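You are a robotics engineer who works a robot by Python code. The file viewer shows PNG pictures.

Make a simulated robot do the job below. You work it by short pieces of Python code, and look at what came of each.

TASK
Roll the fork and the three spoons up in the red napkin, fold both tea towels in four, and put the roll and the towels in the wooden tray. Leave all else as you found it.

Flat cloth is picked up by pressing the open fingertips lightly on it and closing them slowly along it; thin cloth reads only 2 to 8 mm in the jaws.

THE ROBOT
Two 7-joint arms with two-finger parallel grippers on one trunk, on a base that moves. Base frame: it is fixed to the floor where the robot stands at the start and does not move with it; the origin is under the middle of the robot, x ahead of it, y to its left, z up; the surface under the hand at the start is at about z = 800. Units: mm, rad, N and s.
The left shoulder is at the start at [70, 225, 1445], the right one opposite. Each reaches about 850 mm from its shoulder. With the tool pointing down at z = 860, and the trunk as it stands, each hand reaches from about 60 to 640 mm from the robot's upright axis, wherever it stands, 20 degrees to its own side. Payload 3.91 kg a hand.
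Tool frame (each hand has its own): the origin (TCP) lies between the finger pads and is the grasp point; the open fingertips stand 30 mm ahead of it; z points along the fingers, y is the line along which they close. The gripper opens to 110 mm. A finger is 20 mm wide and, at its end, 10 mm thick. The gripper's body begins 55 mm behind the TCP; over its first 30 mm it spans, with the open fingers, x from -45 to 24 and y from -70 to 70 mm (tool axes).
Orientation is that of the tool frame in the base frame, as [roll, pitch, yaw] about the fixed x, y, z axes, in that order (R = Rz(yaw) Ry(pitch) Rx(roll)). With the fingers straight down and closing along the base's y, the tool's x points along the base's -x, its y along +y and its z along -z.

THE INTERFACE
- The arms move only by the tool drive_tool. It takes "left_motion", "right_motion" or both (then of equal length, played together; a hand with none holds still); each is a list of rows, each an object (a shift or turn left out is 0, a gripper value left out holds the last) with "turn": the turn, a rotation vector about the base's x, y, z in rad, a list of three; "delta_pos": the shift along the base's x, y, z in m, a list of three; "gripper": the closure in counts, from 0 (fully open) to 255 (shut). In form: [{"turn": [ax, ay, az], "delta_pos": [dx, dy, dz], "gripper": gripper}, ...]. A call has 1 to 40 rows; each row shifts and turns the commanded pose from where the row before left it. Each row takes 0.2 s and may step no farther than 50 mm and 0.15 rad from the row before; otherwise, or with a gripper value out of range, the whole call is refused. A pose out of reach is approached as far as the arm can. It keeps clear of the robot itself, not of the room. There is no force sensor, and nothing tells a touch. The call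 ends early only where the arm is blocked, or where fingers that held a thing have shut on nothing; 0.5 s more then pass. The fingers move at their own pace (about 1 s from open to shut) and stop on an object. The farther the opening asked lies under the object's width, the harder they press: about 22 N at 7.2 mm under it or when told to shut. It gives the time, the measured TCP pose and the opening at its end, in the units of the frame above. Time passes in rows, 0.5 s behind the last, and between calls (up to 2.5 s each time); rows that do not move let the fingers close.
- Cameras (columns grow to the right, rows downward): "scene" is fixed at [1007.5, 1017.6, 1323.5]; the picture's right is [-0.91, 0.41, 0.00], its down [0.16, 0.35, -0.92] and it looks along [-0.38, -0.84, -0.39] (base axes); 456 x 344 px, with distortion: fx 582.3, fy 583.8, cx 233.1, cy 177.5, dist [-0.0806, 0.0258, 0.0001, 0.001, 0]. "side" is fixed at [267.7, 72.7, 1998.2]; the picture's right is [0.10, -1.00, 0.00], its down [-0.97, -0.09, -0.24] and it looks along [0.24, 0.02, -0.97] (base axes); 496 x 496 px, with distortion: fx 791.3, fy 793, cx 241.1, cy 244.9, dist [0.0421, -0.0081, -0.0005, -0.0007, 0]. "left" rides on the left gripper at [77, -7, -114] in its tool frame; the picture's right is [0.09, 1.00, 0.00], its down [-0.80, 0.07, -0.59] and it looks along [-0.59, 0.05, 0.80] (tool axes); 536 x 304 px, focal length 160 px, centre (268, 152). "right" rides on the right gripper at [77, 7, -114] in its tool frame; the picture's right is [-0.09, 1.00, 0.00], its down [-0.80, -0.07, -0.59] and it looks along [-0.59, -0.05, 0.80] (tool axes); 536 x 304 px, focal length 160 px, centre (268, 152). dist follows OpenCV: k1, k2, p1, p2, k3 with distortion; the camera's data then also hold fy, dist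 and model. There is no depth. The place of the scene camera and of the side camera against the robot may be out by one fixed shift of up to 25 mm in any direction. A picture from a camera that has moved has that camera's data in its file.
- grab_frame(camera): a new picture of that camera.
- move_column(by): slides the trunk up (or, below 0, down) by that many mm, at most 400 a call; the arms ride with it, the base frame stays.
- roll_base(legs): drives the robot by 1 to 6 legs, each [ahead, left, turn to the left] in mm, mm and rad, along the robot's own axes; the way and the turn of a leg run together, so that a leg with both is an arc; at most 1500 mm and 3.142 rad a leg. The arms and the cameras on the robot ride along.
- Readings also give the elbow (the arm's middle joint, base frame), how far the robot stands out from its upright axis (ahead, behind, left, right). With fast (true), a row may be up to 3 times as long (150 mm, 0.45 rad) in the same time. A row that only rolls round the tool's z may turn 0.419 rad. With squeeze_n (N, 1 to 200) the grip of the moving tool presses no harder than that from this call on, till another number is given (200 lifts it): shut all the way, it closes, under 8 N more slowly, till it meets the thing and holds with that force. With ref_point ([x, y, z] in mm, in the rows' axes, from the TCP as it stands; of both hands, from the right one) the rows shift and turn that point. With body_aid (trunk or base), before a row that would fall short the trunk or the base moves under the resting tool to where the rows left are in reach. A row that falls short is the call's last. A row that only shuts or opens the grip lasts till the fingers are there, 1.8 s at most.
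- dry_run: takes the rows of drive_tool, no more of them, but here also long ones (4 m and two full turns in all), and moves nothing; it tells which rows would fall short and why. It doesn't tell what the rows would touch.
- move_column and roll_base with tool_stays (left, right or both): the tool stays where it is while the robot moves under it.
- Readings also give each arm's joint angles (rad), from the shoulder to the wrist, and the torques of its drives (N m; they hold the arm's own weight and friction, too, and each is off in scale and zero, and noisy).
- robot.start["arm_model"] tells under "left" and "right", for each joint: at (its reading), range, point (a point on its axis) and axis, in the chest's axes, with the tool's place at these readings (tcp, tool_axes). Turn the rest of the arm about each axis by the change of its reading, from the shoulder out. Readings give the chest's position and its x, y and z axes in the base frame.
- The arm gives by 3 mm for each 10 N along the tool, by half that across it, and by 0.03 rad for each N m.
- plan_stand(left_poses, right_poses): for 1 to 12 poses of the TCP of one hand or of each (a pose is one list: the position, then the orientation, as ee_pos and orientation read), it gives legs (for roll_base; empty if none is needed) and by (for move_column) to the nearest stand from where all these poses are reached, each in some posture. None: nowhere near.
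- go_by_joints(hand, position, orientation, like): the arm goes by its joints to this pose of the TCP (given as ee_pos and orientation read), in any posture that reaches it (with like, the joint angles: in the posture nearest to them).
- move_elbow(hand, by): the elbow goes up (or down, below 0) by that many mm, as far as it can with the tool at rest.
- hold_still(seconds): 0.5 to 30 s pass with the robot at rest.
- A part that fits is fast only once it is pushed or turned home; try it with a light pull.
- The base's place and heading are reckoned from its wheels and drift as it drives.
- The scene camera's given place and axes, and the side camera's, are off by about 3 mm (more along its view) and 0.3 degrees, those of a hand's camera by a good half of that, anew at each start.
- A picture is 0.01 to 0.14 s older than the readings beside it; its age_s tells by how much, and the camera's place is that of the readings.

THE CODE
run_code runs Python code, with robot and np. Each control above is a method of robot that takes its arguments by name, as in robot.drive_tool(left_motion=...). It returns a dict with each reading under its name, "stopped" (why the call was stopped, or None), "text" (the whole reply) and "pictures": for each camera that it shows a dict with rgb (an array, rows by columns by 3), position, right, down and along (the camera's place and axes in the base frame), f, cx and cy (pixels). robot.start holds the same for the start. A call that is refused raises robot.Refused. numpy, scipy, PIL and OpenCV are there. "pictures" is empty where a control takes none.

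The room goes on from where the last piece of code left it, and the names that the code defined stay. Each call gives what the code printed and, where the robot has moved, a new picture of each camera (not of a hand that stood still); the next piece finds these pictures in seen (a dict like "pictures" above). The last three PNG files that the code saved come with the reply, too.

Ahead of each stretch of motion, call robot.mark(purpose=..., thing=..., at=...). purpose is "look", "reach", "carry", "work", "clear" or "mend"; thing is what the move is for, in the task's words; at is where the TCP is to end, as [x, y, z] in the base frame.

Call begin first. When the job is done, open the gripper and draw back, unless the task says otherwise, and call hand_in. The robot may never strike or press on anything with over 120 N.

Request:
begin()

```text
The code runs in /workdir/runs/start0.
time_s: 0.0
left_ee_pos: [408.9, 170.9, 961.8]
left_orientation: [-3.14, -0.002, 3.142]
left_gripper_width: 109.9
left_joint angles: [-0.127, 0.033, -0.188, 1.778, 0.112, -1.649, 0.079]
left_joint torques: [7.16, -1.1, 0.21, 7.06, 0.01, 0.03, -0.1]
left_elbow: [52.0, 231.0, 1145.0]
right_ee_pos: [365.1, -88.0, 986.9]
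right_orientation: [-3.142, 0.0, 3.142]
right_gripper_width: 109.9
right_joint angles: [-0.169, 0.08, -0.431, 1.901, 0.0, -1.712, 0.438]
right_joint torques: [5.29, -2.56, 0.32, 11.83, 0.04, -0.04, -0.04]
right_elbow: [37.0, -241.0, 1147.0]
trunk travel left (down, up): [-940.0, 0.0]
robot x, y, heading: [-0.3, -0.7, -0.003]
stands out: [450.0, 260.0, 280.0, 300.0]
chest position: [3.4, 0.3, 1444.8]
chest axes: [[1.0, 0.0, -0.0023], [0.0, 1.0, -0.0002], [0.0023, 0.0002, 1.0]]
at 0 s; pictures: scene, right, left, side
```

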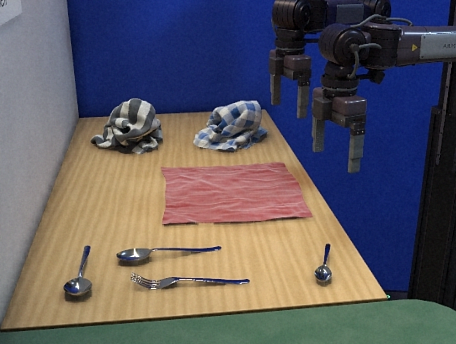

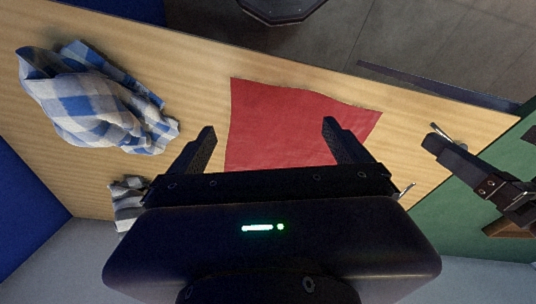

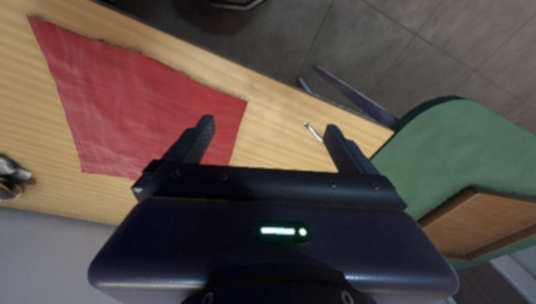

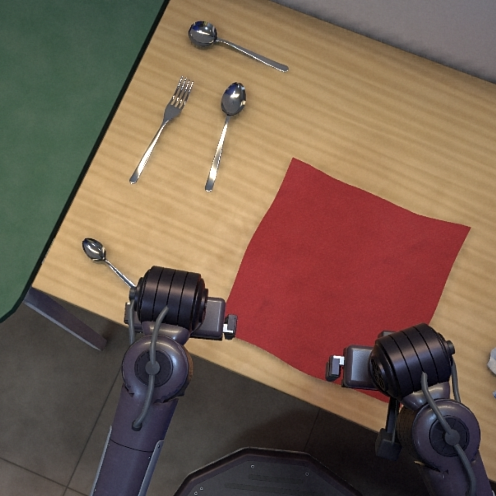

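```python
import numpy as np, cv2, os
from PIL import Image
print(robot.start.keys())
for k,v in robot.start['pictures'].items():
    print(k,{a:(b if a!='rgb' else b.shape) for a,b in v.items()})
print(robot.start['arm_model'])
print([m for m in dir(robot) if not m.startswith('_')])
print(os.listdir('.'))
def big(p,name,s=3,box=None):
    im=p['rgb'] if isinstance(p,dict) else p
    if box: im=im[box[1]:box[3],box[0]:box[2]]
    Image.fromarray(im).resize((int(im.shape[1]*s),int(im.shape[0]*s)),Image.BICUBIC).save(name)
P=robot.start['pictures']
big(P['scene'],'a.png',3);big(P['left'],'b.png',2.5);big(P['right'],'c.png',2.5)
```

```text
dict_keys(['stopped', 'text', 'time_s', 'left_ee_pos', 'left_orientation', 'left_gripper_width', 'left_joint angles', 'left_joint torques', 'left_elbow', 'right_ee_pos', 'right_orientation', 'right_gripper_width', 'right_joint angles', 'right_joint torques', 'right_elbow', 'trunk travel left (down, up)', 'robot x, y, heading', 'stands out', 'chest position', 'chest axes', 'pictures', 'arm_model'])
scene {'position': array([1007.5, 1017.6, 1323.5]), 'right': array([-0.9102,  0.4142,  0.    ]), 'down': array([ 0.1598,  0.3512, -0.9226]), 'along': array([-0.3821, -0.8397, -0.3858]), 'f': 582.3, 'cx': 233.1, 'cy': 177.5, 'fy': 583.8, 'dist': array([-0.0806,  0.0258,  0.0001,  0.001 ,  0.    ]), 'model': 'radial', 'age_s': 0.052, 'rgb': (344, 456, 3)}
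right {'position': array([ 288.4,  -80.8, 1100.6]), 'right': array([8.87e-02, 9.96e-01, 6.00e-04]), 'down': array([ 0.8013, -0.0717,  0.594 ]), 'along': array([ 0.5917, -0.0522, -0.8044]), 'f': 159.8, 'cx': 268.0, 'cy': 152.0, 'age_s': 0.023, 'rgb': (304, 536, 3)}
left {'position': array([ 332.4,  164.1, 1075.9]), 'right': array([-8.740e-02,  9.961e-01, -2.000e-04]), 'down': array([0.8025, 0.0705, 0.5925]), 'along': array([ 0.5902,  0.0516, -0.8056]), 'f': 159.8, 'cx': 268.0, 'cy': 152.0, 'age_s': 0.051, 'rgb': (304, 536, 3)}
side {'position': array([ 267.7,   72.7, 1998.2]), 'right': array([ 0.0975, -0.9952,  0.    ]), 'down': array([-0.9658, -0.0946, -0.2416]), 'along': array([ 0.2404,  0.0235, -0.9704]), 'f': 791.3, 'cx': 241.1, 'cy': 244.9, 'fy': 793.0, 'dist': array([ 0.0421, -0.0081, -0.0005, -0.0007,  0.    ]), 'model': 'radial', 'age_s': 0.05, 'rgb': (496, 496, 3)}
{'left': {'at': [-0.12654, 0.03246, -0.18832, 1.77884, 0.1124, -1.64864, 0.07854], 'range': [[-1.15192, 2.96706], [-0.40143, 2.56563], [-2.56563, 2.56563], [0.03491, 2.51327], [-1.46608, 1.46608], [-2.00713, 2.00713], [-3.00197, 3.00197]], 'point': [[66.6, 154.7, 0.4], [66.6, 224.7, 0.4], [55.5, 227.7, -88.9], [48.9, 230.8, -299.7], [329.4, 176.5, -296.9], [404.0, 170.7, -290.9], [404.1, 170.6, -345.9]], 'axis': [[0.0, -1.0, -0.0002], [0.9923, 0.0, -0.1239], [0.1239, -0.0326, 0.9918], [-0.1898, -0.9818, -0.0086], [-0.0799, 0.0067, 0.9968], [-0.0787, -0.9969, 0.0004], [-0.0023, 0.0006, 1.0]], 'slides': [False, False, False, False, False, False, False], 'tcp': [404.4, 170.5, -480.9], 'tool_axes': [[-1.0, 0.0003, -0.0023], [0.0003, 1.0, -0.0006], [0.0023, -0.0006, -1.0]]}, 'right': {'at': [-0.17, 0.07976, -0.43092, 1.90101, -0.00052, -1.71182, 0.43843], 'range': [[-1.15192, 2.96706], [-0.40143, 2.56563],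 [-2.56563, 2.56563], [0.03491, 2.51327], [-1.46608, 1.46608], [-2.00713, 2.00713], [-3.00197, 3.00197]], 'point': [[66.6, -155.3, 0.3], [66.6, -225.3, 0.3], [51.7, -232.4, -88.2], [34.5, -240.8, -298.2], [292.5, -119.9, -276.9], [359.7, -88.4, -266.1], [360.0, -88.4, -321.1]], 'axis': [[0.0, -1.0, -0.0002], [-0.986, 0.0, 0.1669], [-0.1664, -0.0794, -0.9829], [0.424, -0.9057, 0.0014], [0.1313, 0.0599, -0.9895], [0.4244, -0.9055, 0.0015], [0.0041, 0.0003, -1.0]], 'slides': [False, False, False, False, False, False, False], 'tcp': [360.5, -88.4, -456.1], 'tool_axes': [[-1.0, 0.0001, -0.0041], [0.0001, 1.0, 0.0003], [0.0041, 0.0003, -1.0]]}}
['Refused', 'start']
['now.json', '.link', '.new', '.mark', '.shown', 'printed.txt', 'pics']
at 0 s; pictures: a.png, b.png, c.png
```

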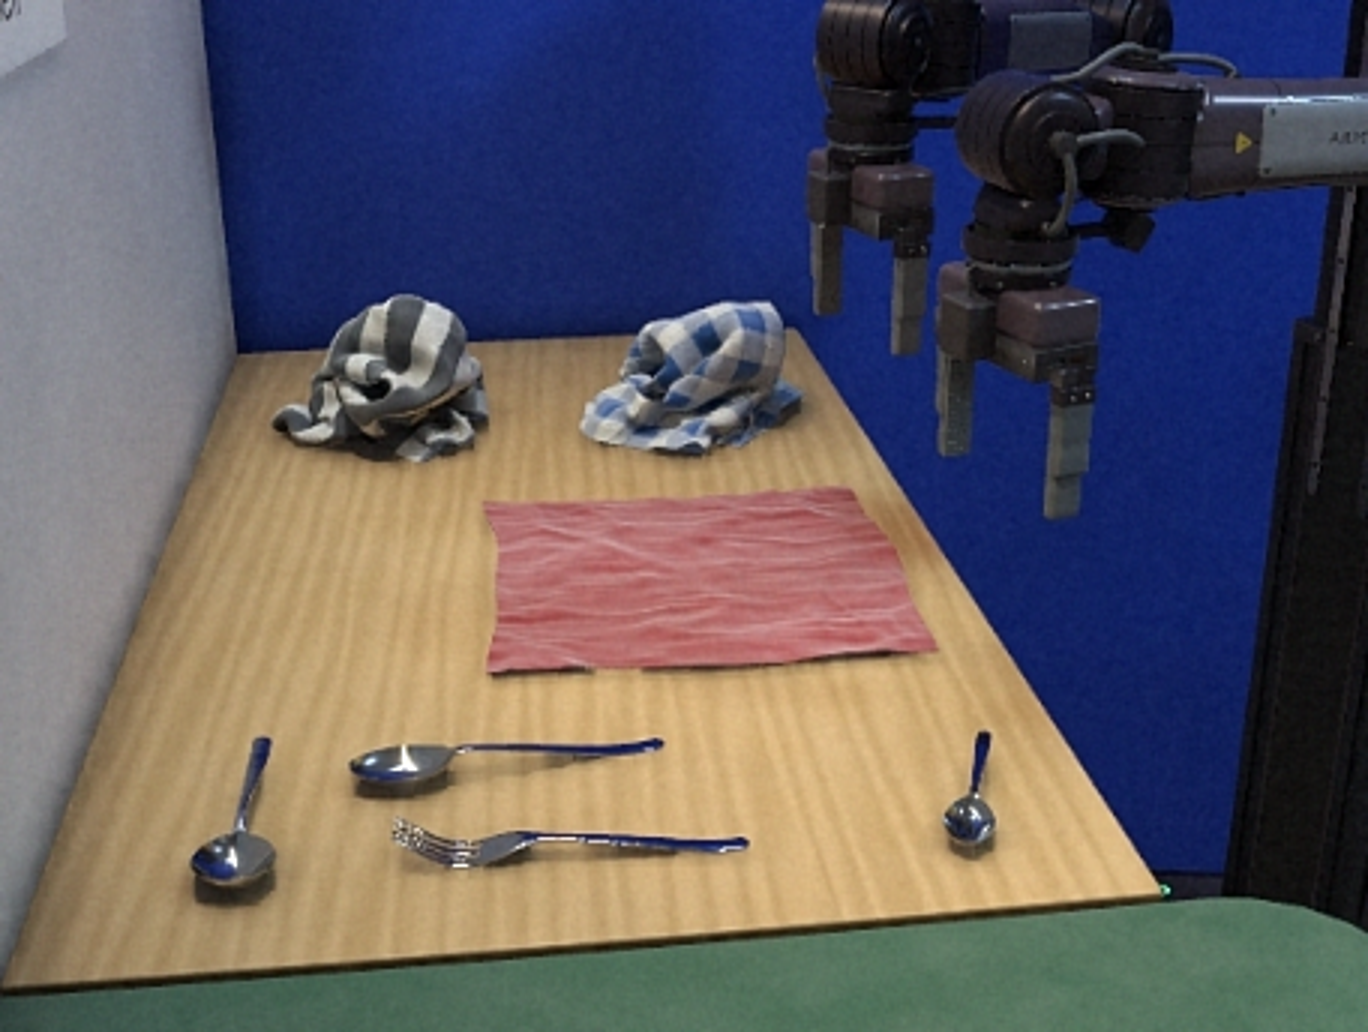

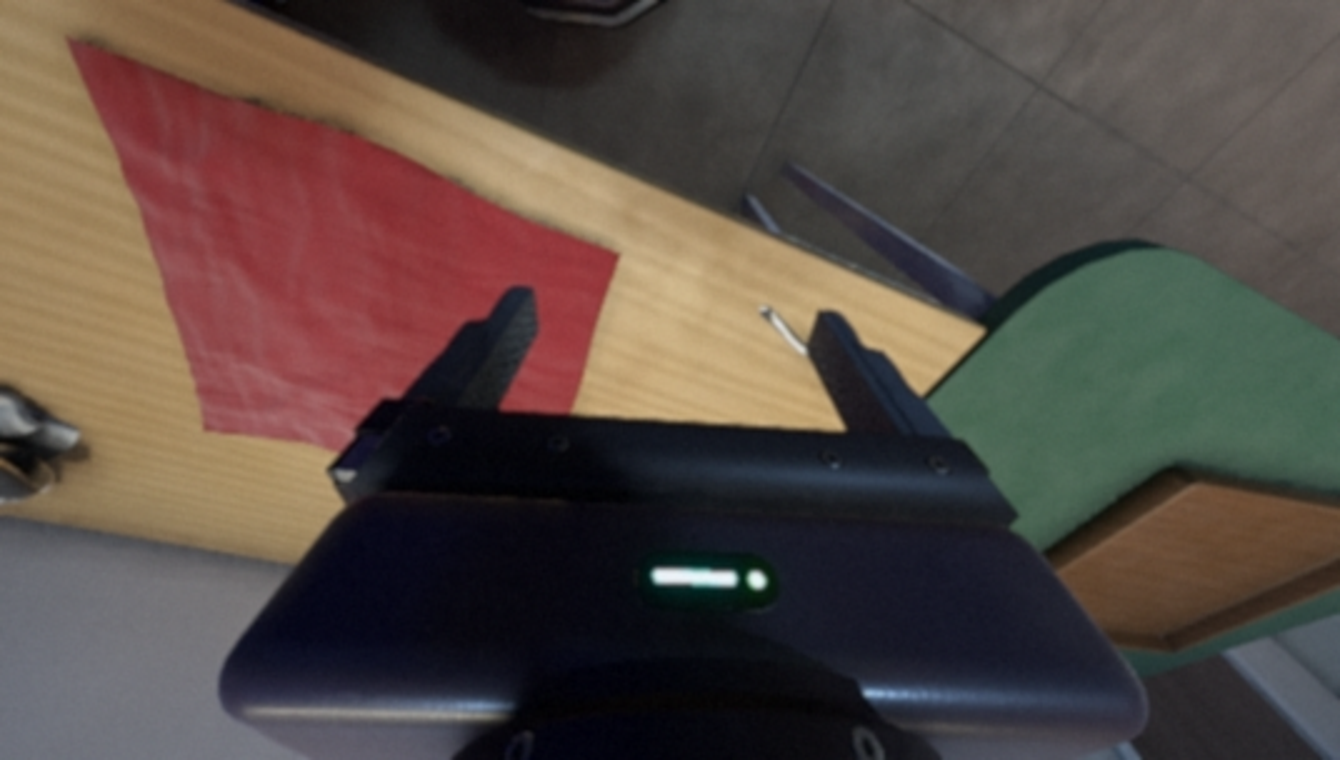

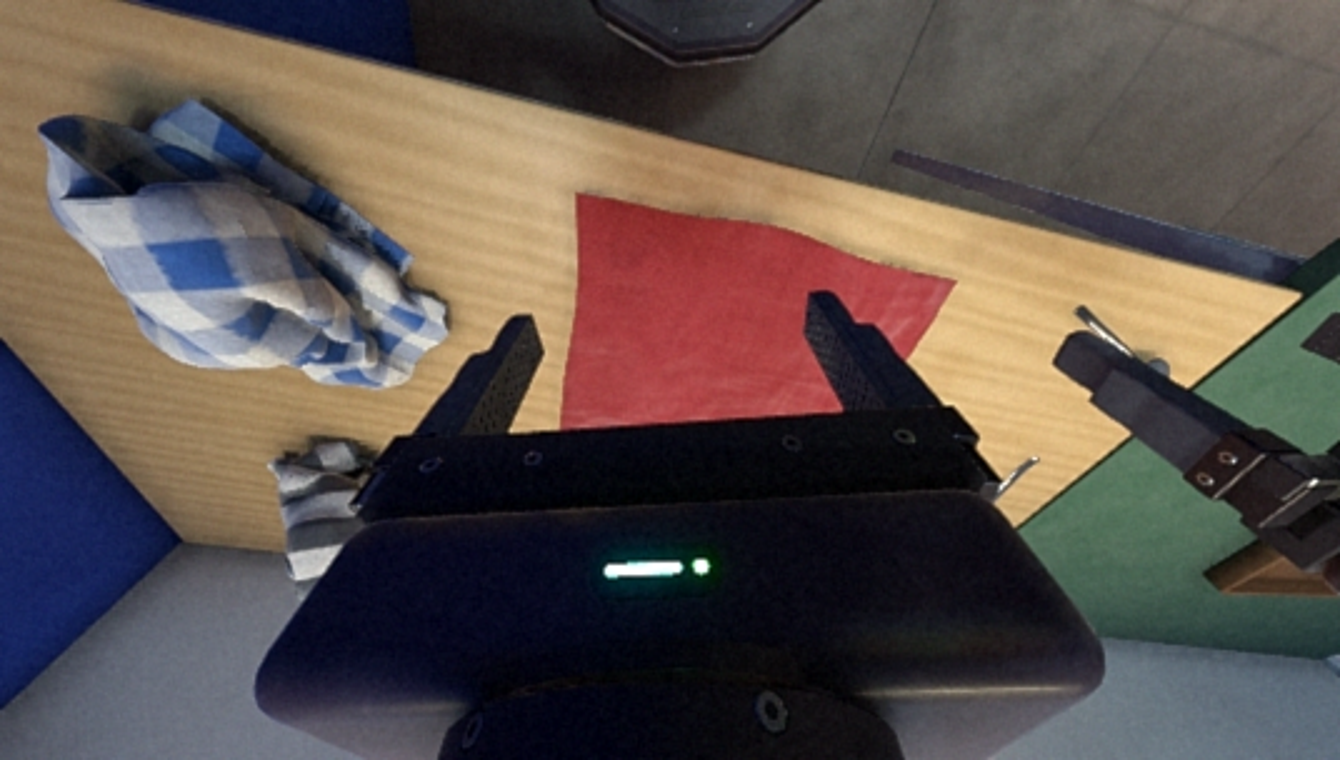

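```python
from scipy.spatial.transform import Rotation as Rot
from scipy.optimize import least_squares
SH={'scene':np.zeros(3),'side':np.zeros(3)}
def camname(p):
    return {456:'scene',496:'side'}.get(p['rgb'].shape[1],'hand')
def cpos(p):
    n=camname(p); return np.array(p['position'],float)+(SH[n] if n in SH else 0)
def KD(p):
    K=np.array([[p['f'],0,p['cx']],[0,p.get('fy',p['f']),p['cy']],[0,0,1.]])
    D=np.array(p['dist'],float) if p.get('dist') is not None else np.zeros(5)
    return K,D
def Rc(p): return np.array([p['right'],p['down'],p['along']],float)
def ray(p,uv):
    K,D=KD(p); n=cv2.undistortPoints(np.array([[uv]],float),K,D)[0,0]
    d=Rc(p).T@np.array([n[0],n[1],1.]); return cpos(p),d/np.linalg.norm(d)
def onz(p,uv,z):
    o,d=ray(p,uv); return o+d*(z-o[2])/d[2]
def proj(p,X):
    X=np.atleast_2d(np.array(X,float)); K,D=KD(p)
    c=(X-cpos(p))@Rc(p).T
    x=c[:,0]/c[:,2];y=c[:,1]/c[:,2];r2=x*x+y*y
    k=1+D[0]*r2+D[1]*r2*r2+D[4]*r2**3
    xd=x*k+2*D[2]*x*y+D[3]*(r2+2*x*x); yd=y*k+D[2]*(r2+2*y*y)+2*D[3]*x*y
    uv=np.stack([K[0,0]*xd+K[0,2],K[1,1]*yd+K[1,2]],1)
    uv[c[:,2]<=1]=-1e4
    return uv
def tri(obs):
    A=np.zeros((3,3));b=np.zeros(3)
    for p,uv in obs:
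        o,d=ray(p,uv);M=np.eye(3)-np.outer(d,d);A+=M;b+=M@o
    X=np.linalg.solve(A,b)
    return X,[np.round(proj(p,X)[0]-uv,1) for p,uv in obs]
def s(u,v,k,box=(0,0)): return ((u+.5)/k-.5+box[0],(v+.5)/k-.5+box[1])
np.set_printoptions(precision=1,suppress=True)
P=robot.start['pictures']
pts={'nap_nearL':[('scene',s(938,651,3)),('left',s(620,254,2.5)),('right',s(957,281,2.5))],
'nap_nearR':[('scene',s(852,487,3)),('left',s(67,39,2.5)),('right',s(576,193,2.5))],
'nap_farR':[('scene',s(483,501,3)),('left',s(203,430,2.5)),('side',(470.5,227.5))],
'nap_farL':[('scene',s(487,674,3)),('side',(293,157))],
'tab_nearL':[('scene',s(1166,893,3)),('left',s(986,329,2.5)),('right',s(1302,294,2.5)),('side',(31,286))],
'tab_farR':[('scene',s(236,354,3)),('right',s(180,543,2.5))],
}
for k,o in pts.items():
    print(k,tri([(P[c],uv) for c,uv in o]))
    for c,uv in o: print('   ',c,onz(P[c],uv,800))
    h=[(P[c],uv) for c,uv in o if c in('left','right')]
    if len(h)==2: print('   hands',tri(h))
big(P['side'],'a.png',2.5)
```

```text
nap_nearL (array([430.4, 134.6, 801.1]), [array([0.5, 0.7]), array([-1.5,  1.1]), array([ 1.1, -0.6])])
    scene [428.4 129.5 800. ]
    left [428.7 137.1 800. ]
    right [432.1 133.6 800. ]
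   hands (array([432. , 136.4, 796. ]), [array([-0.2,  1.1]), array([ 0.2, -0.9])])
nap_nearR (array([ 340.2, -149.5,  804.9]), [array([-0.3,  0. ]), array([-0.4,  0.4]), array([ 0.3, -0.8])])
    scene [ 333.1 -160.5  800. ]
    left [ 339.9 -154.3  800. ]
    right [ 342.2 -151.5  800. ]
   hands (array([ 340.7, -150.4,  803.6]), [array([0.3, 0.8]), array([-0. , -0.6])])
nap_farR (array([ 625.9, -249.6,  803.4]), [array([-0.8, -0. ]), array([-1.2, -0.4]), array([-1.4,  0.1])])
    scene [ 621.7 -257.4  800. ]
    left [ 630.6 -252.6  800. ]
    side [ 627.3 -252.7  800. ]
nap_farL (array([715.1,  33.8, 799.8]), [array([-1. , -0.3]), array([-0.6,  1.1])])
    scene [714.   36.3 800. ]
    side [716.9  33.  800. ]
tab_nearL (array([467. , 419.7, 798.4]), [array([-0.3, -0.3]), array([-3.3,  1.3]), array([ 2.2, -1.1]), array([-2.,  1.])])
    scene [468.7 422.4 800. ]
    left [462.9 423.1 800. ]
    right [468.2 414.7 800. ]
    side [468.5 416.4 800. ]
   hands (array([472.8, 436.3, 786.3]), [array([-0.8,  1.5]), array([ 0.9, -1.6])])
tab_farR (array([ 724.9, -785.4,  794.3]), [array([-0.2, -0.5]), array([ 0.5, -0.5])])
    scene [ 728.4 -760.4  800. ]
    right [ 719.2 -776.4  800. ]
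at 0 s; pictures: a.png
```

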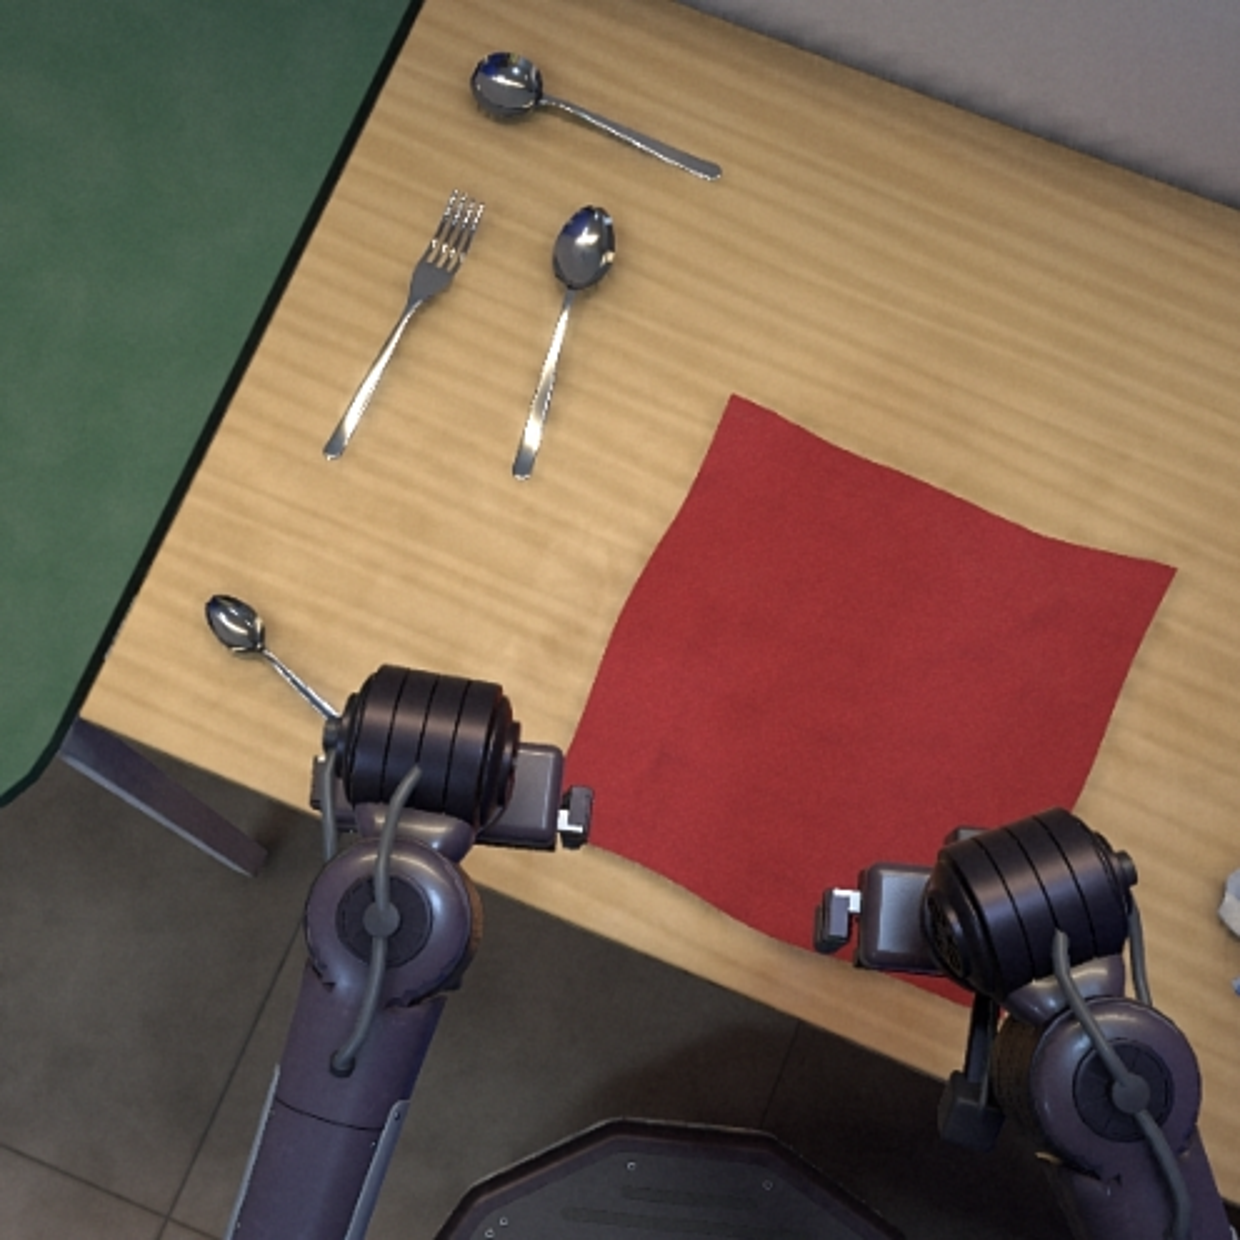

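```python
for c,uv in [('side',s(80,716,2.5)),('side',s(480,886,2.5)),('side',s(940,1078,2.5)),('right',s(415,70,2.5)),('right',s(105,0,2.5)),('scene',s(788,328,3)),('side',s(680,2,2.5)),('side',s(1238,208,2.5)),('scene',s(0,993,3)),('side',s(425,0,2.5))]:
    print(c,onz(P[c],uv,800))
def ortho(p,x0,x1,y0,y1,z=800,res=1.0,T=None,grid=50):
    # picture: up=+x, right=-y  (in frame T: 3x3 rot, origin)
    xs=np.arange(x1,x0,-res);ys=np.arange(y1,y0,-res)
    Y,X=np.meshgrid(ys,xs);Q=np.stack([X.ravel(),Y.ravel(),np.full(X.size,z)],1)
    if T is not None: Q=T(Q)
    uv=proj(p,Q).astype(np.float32).reshape(len(xs),len(ys),2)
    im=cv2.remap(p['rgb'],uv[...,0],uv[...,1],cv2.INTER_CUBIC).copy()
    if grid:
        ov=im.copy()
        for x in np.arange(np.ceil(x0/grid)*grid,x1,grid):
            r=int(round((x1-x)/res));cv2.line(ov,(0,r),(im.shape[1],r),(255,255,255),1)
        for y in np.arange(np.ceil(y0/grid)*grid,y1,grid):
            c=int(round((y1-y)/res));cv2.line(ov,(c,0),(c,im.shape[0]),(255,255,255),1)
        im=cv2.addWeighted(im,.75,ov,.25,0)
        for x in np.arange(np.ceil(x0/grid)*grid,x1,grid):
            r=int(round((x1-x)/res));cv2.putText(im,str(int(x)),(2,r-2),0,.4,(0,255,255),1)
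        for y in np.arange(np.ceil(y0/grid)*grid,y1,grid):
            c=int(round((y1-y)/res));cv2.putText(im,str(int(y)),(c+2,12),0,.4,(0,255,255),1)
    return im
def save(im,n): Image.fromarray(im).save(n)
save(ortho(P['scene'],0,1200,-900,900,res=1.4,grid=100),'a.png')
save(ortho(P['left'],0,1200,-700,1300,res=1.5,grid=100),'b.png')
save(ortho(P['right'],0,1200,-900,900,res=1.4,grid=100),'c.png')
```

```text
side [468.4 415.3 800. ]
side [388.8 159.3 800. ]
side [ 303.9 -122.7  800. ]
right [ 267.4 -231.2  800. ]
right [ 223.2 -386.4  800. ]
scene [ 164.7 -605.6  800. ]
side [990.3  91.6 800. ]
side [ 875.9 -284.7  800. ]
scene [1034.5  260.1  800. ]
side [974.9 262.5 800. ]
at 0 s; pictures: a.png, b.png, c.png
```

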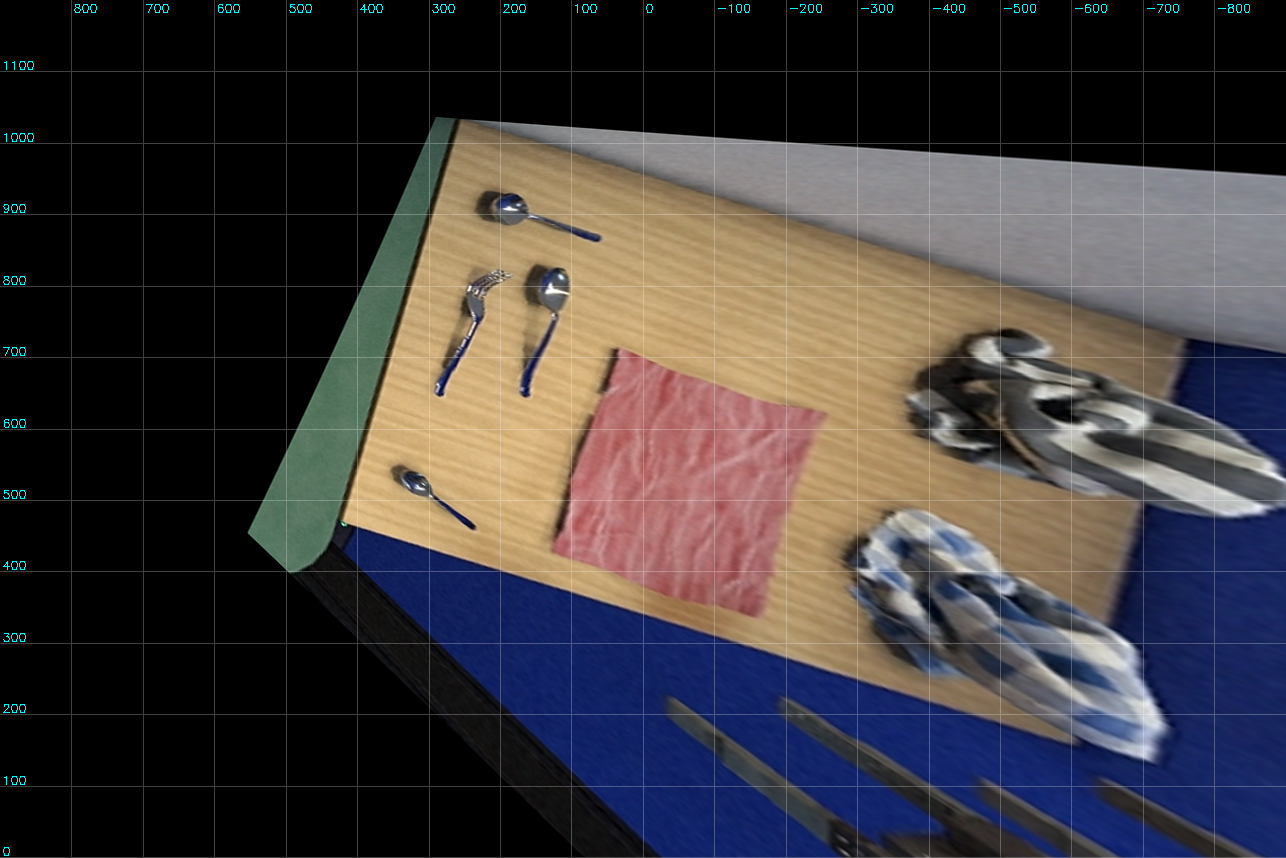

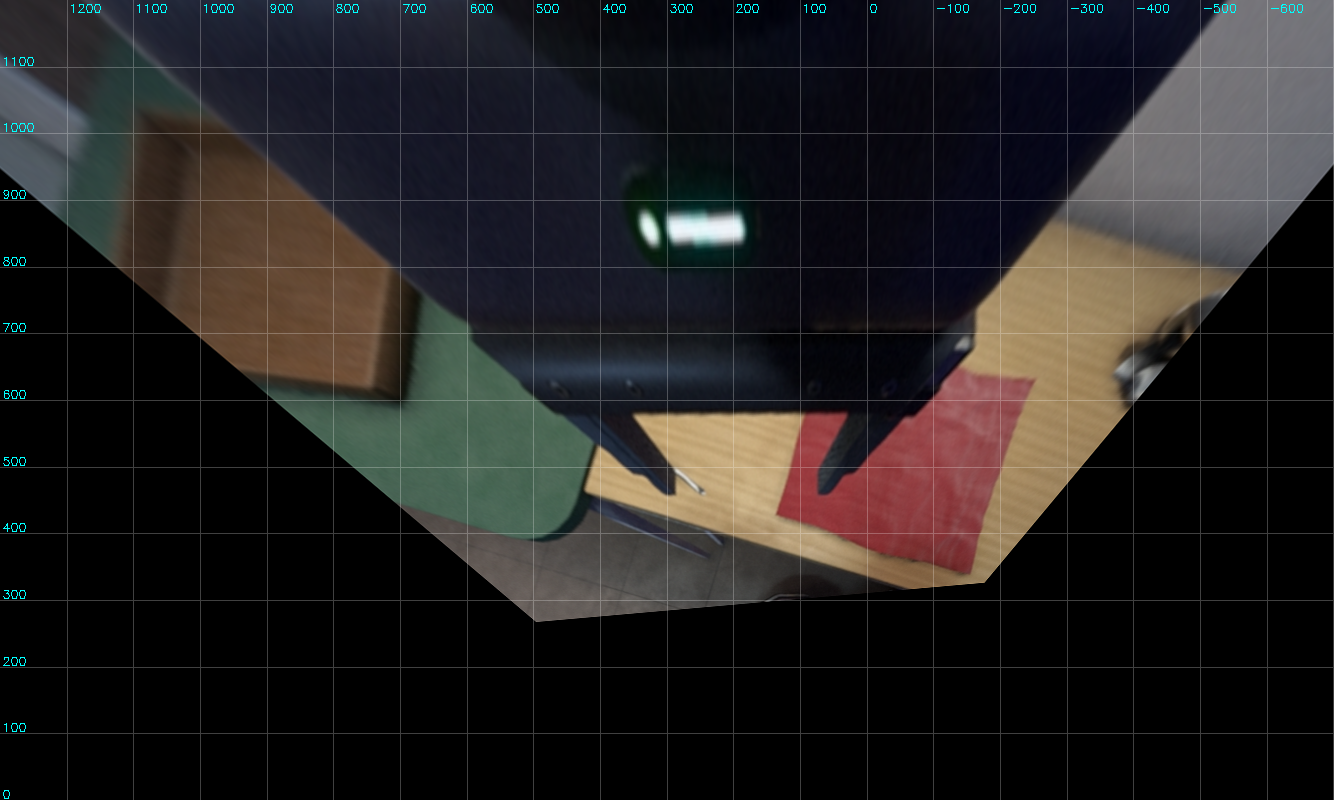

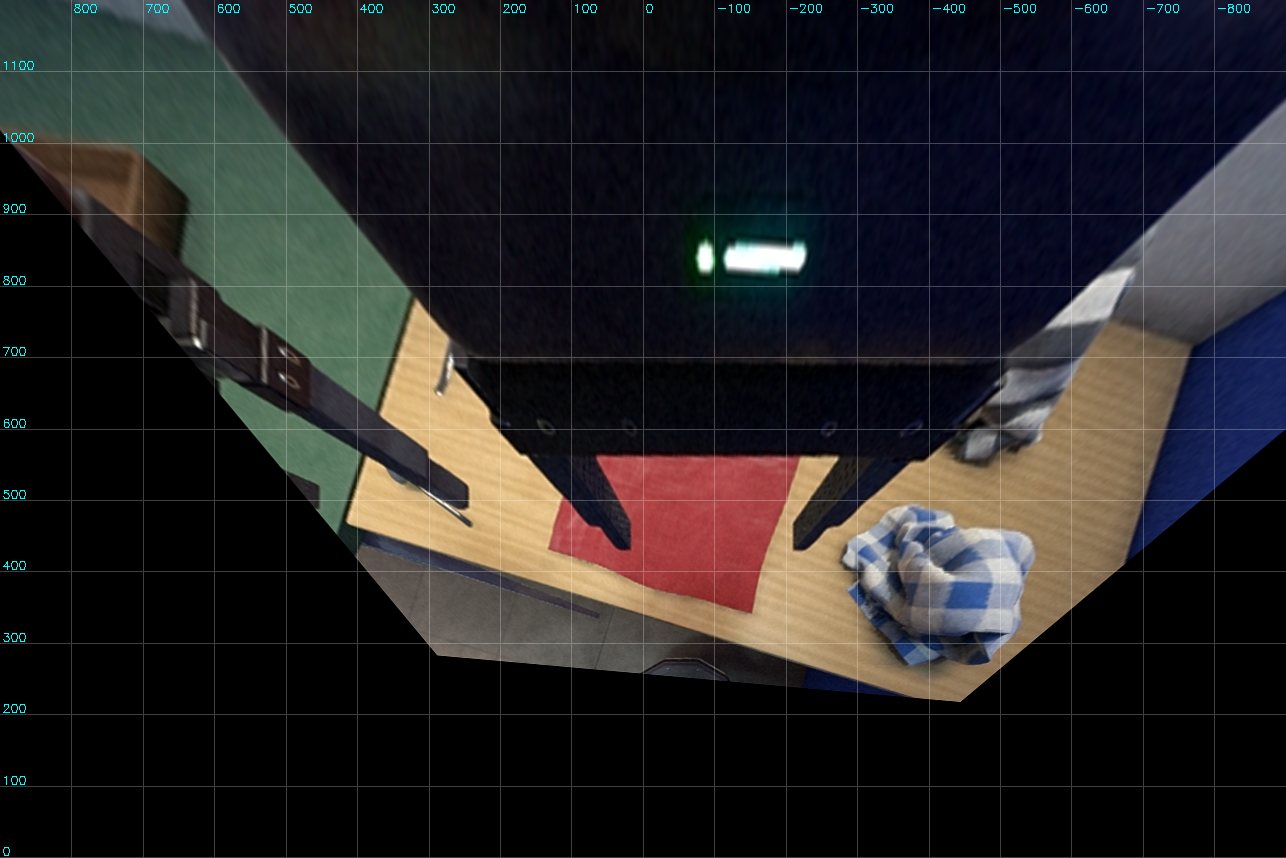

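```python
import time
TH=np.radians(-16.6)
RT=Rot.from_euler('z',TH).as_matrix()
def W(q): return np.array(q,float)@RT.T    # table frame -> base frame
def U(x): return np.array(x,float)@RT
save(ortho(P['side'],300,950,-150,620,z=806,res=.65,T=W),'a.png')
cut={'soup_end':((720,176),(263,738)),'soup_neck':((543,100),(241,829)),'soup_bowl':((507,86),(234,856)),
'tab_end':((521,479),(664,743)),'tab_neck':((571,290),(460,748)),'tab_tip':((596,206),(351,765)),
'fork_end':((330,459),(748,843)),'fork_neck':((415,303),(528,838)),'fork_tip':((470,196),(396,828)),
'tea_neck':((263,650),(976,793)),'tea_bowl':((235,624),(970,817))}
for k,(a,b) in cut.items():
    X,e=tri([(P['side'],s(*a,2.5)),(P['scene'],s(*b,3))]);print(k,U(X),e)
X,e=tri([(P['left'],s(762,309,2.5)),(P['right'],s(1079,309,2.5)),(P['scene'],s(984,733,3))]);print('tea_end',U(X),e)
print('blue top',U(tri([(P['right'],s(42,127,2.5)),(P['scene'],s(772,303,3))])[0]))
print('blue wall floor end',U(onz(P['right'],s(415,65,2.5),0)),U(onz(P['right'],s(408,2,2.5),0)))
print('leg',U(onz(P['side'],s(255,868,2.5),0)),U(onz(P['left'],s(790,167,2.5),0)),U(onz(P['left'],s(748,198,2.5),0)))
print('base',[U(onz(P['side'],s(*q,2.5),250)) for q in [(612,1120),(770,1130),(470,1190)]])
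big(P['left'],'b.png',6,(380,80,536,290));big(P['scene'],'c.png',6,(80,85,290,165))
```

```text
soup_end [814.5 299.9 797.4] [array([-0.4,  1. ]), array([-0.9, -0.3])]
soup_neck [814.  425.8 811.1] [array([-0.5,  1.1]), array([-1.1, -0.4])]
soup_bowl [814.9 451.8 810.5] [array([-0.4,  0.9]), array([-1. , -0.4])]
tab_end [571.5 340.9 798.7] [array([-0.7,  1. ]), array([-1.1, -0.3])]
tab_neck [694.9 357.5 814.6] [array([-0.9,  1.7]), array([-1.7, -0.5])]
tab_tip [757.1 365.  811.8] [array([-0.5,  1.1]), array([-1.1, -0.4])]
fork_end [538.4 458.2 799.2] [array([-0.4,  0.7]), array([-0.7, -0.2])]
fork_neck [656.  448.4 805.7] [array([ 0.3, -0.4]), array([0.5, 0.1])]
fork_tip [730.1 442.6 815.8] [array([-0.8,  1.6]), array([-1.6, -0.5])]
tea_neck [406.8 443.3 810.9] [array([-0.9,  1. ]), array([-1.2, -0.2])]
tea_bowl [416.  466.1 809.9] [array([-0.5,  0.7]), array([-0.8, -0.1])]
tea_end [375.  364.4 801.6] [array([-1.5,  1.3]), array([ 1.2, -0.8]), array([0.7, 0.6])]
blue top [ 383.4 -285.5  887.1]
blue wall floor end [ 374.2 -543.4    0. ] [ 271.9 -540.     0. ]
leg [319.4 558.9   0. ] [310.2 574.9  -0. ] [408.6 514.1   0. ]
base [array([229.1, 135.4, 250. ]), array([272.5,   7.6, 250. ]), array([131. , 225.2, 250. ])]
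at 0 s; pictures: a.png, b.png, c.png
```

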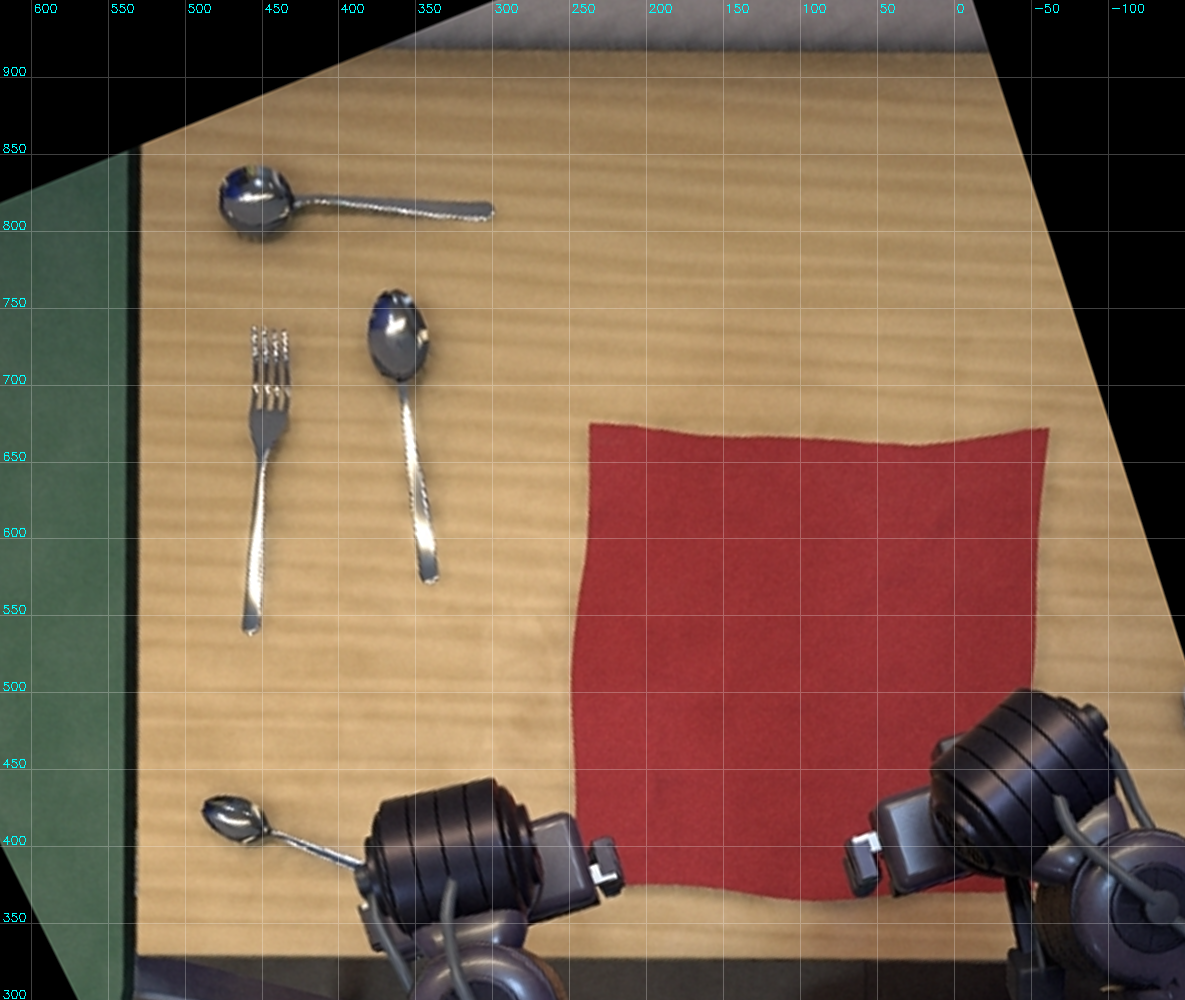

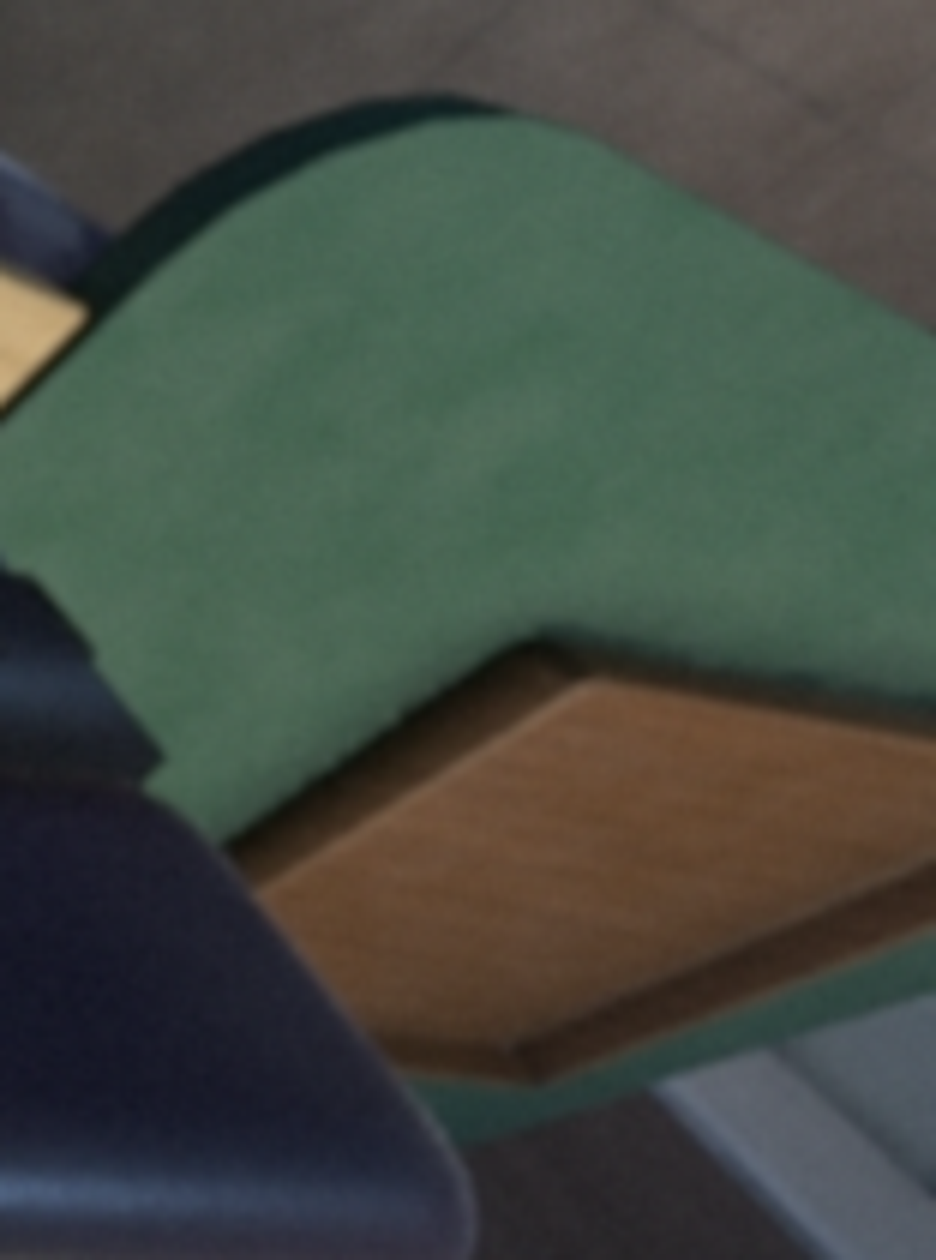

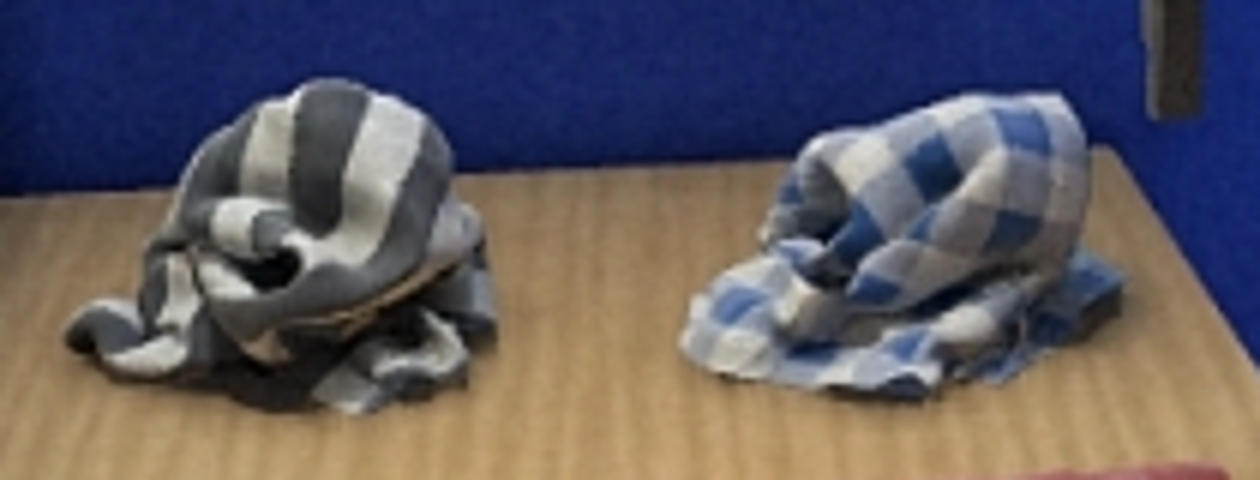

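```python
last=robot.start
def pose(h,r=None):
    r=r or last
    return np.array(r[h+'_ee_pos'],float),Rot.from_euler('xyz',r[h+'_orientation']).as_matrix()
def avg(cam,n=4):
    ps=[robot.grab_frame(camera=cam)['pictures'][cam] for i in range(n)]
    p=dict(ps[-1]);p['rgb']=np.mean([q['rgb'].astype(float) for q in ps],0).round().astype(np.uint8);return p
t=time.time();sc=avg('scene');print(time.time()-t)
def mark(p,pts,k,box,name,col=(0,255,0)):
    im=p['rgb'][box[1]:box[3],box[0]:box[2]]
    im=cv2.resize(im,None,fx=k,fy=k,interpolation=cv2.INTER_CUBIC)
    for u,v in proj(p,pts):
        cv2.circle(im,(int((u-box[0]+.5)*k-.5),int((v-box[1]+.5)*k-.5)),2,col,-1)
    save(im,name)
pts=[]
for h in('left','right'):
    p,R=pose(h)
    for sx in(-10,10):
        for y in(-65,-55,55,65): pts.append(p+R@[sx,y,30])
mark(sc,pts,9,(260,70,380,180),'a.png')
mark(P['right'],pts,4,(170,100,470,200),'b.png')
AM=robot.start['arm_model']
def fk(h,q):
    m=AM[h];R=np.eye(3);t=np.zeros(3);J=[]
    for i in range(7):
        a=R@np.array(m['axis'][i]);a/=np.linalg.norm(a);pt=R@np.array(m['point'][i])+t
        J.append((pt,a))
        Ri=Rot.from_rotvec(a*(q[i]-m['at'][i])).as_matrix()
        R=Ri@R;t=Ri@(t-pt)+pt
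    return R@np.array(m['tcp'])+t,R@np.array(m['tool_axes']).T,J
for h in('left','right'):
    p,R,J=fk(h,np.zeros(7));print(h,p,R.round(2),[(a.round(),b.round(2)) for a,b in J])
```

```text
0.9357457160949707
left [  68.4  224.9 -849.7] [[-1.  0.  0.]
 [ 0.  1.  0.]
 [-0.  0. -1.]] [(array([ 67., 155.,   0.]), array([ 0., -1., -0.])), (array([ 67., 225.,   0.]), array([ 1., -0.,  0.])), (array([ 67., 225., -90.]), array([-0., -0.,  1.])), (array([  87.,  225., -300.]), array([-0., -1., -0.])), (array([  68.,  225., -585.]), array([ 1., -0.,  0.])), (array([  68.,  225., -660.]), array([-0., -1., -0.])), (array([  68.,  225., -715.]), array([-0., -0.,  1.]))]
right [  68.5 -225.1 -849.7] [[-1. -0.  0.]
 [-0.  1.  0.]
 [-0.  0. -1.]] [(array([  67., -155.,    0.]), array([ 0., -1., -0.])), (array([  67., -225.,    0.]), array([-1.,  0., -0.])), (array([  67., -225.,  -90.]), array([ 0.,  0., -1.])), (array([  87., -225., -300.]), array([ 0., -1., -0.])), (array([  68., -225., -585.]), array([-1., -0., -0.])), (array([  68., -225., -660.]), array([ 0., -1., -0.])), (array([  68., -225., -715.]), array([ 0.,  0., -1.]))]
at 0 s; pictures: a.png, b.png
```

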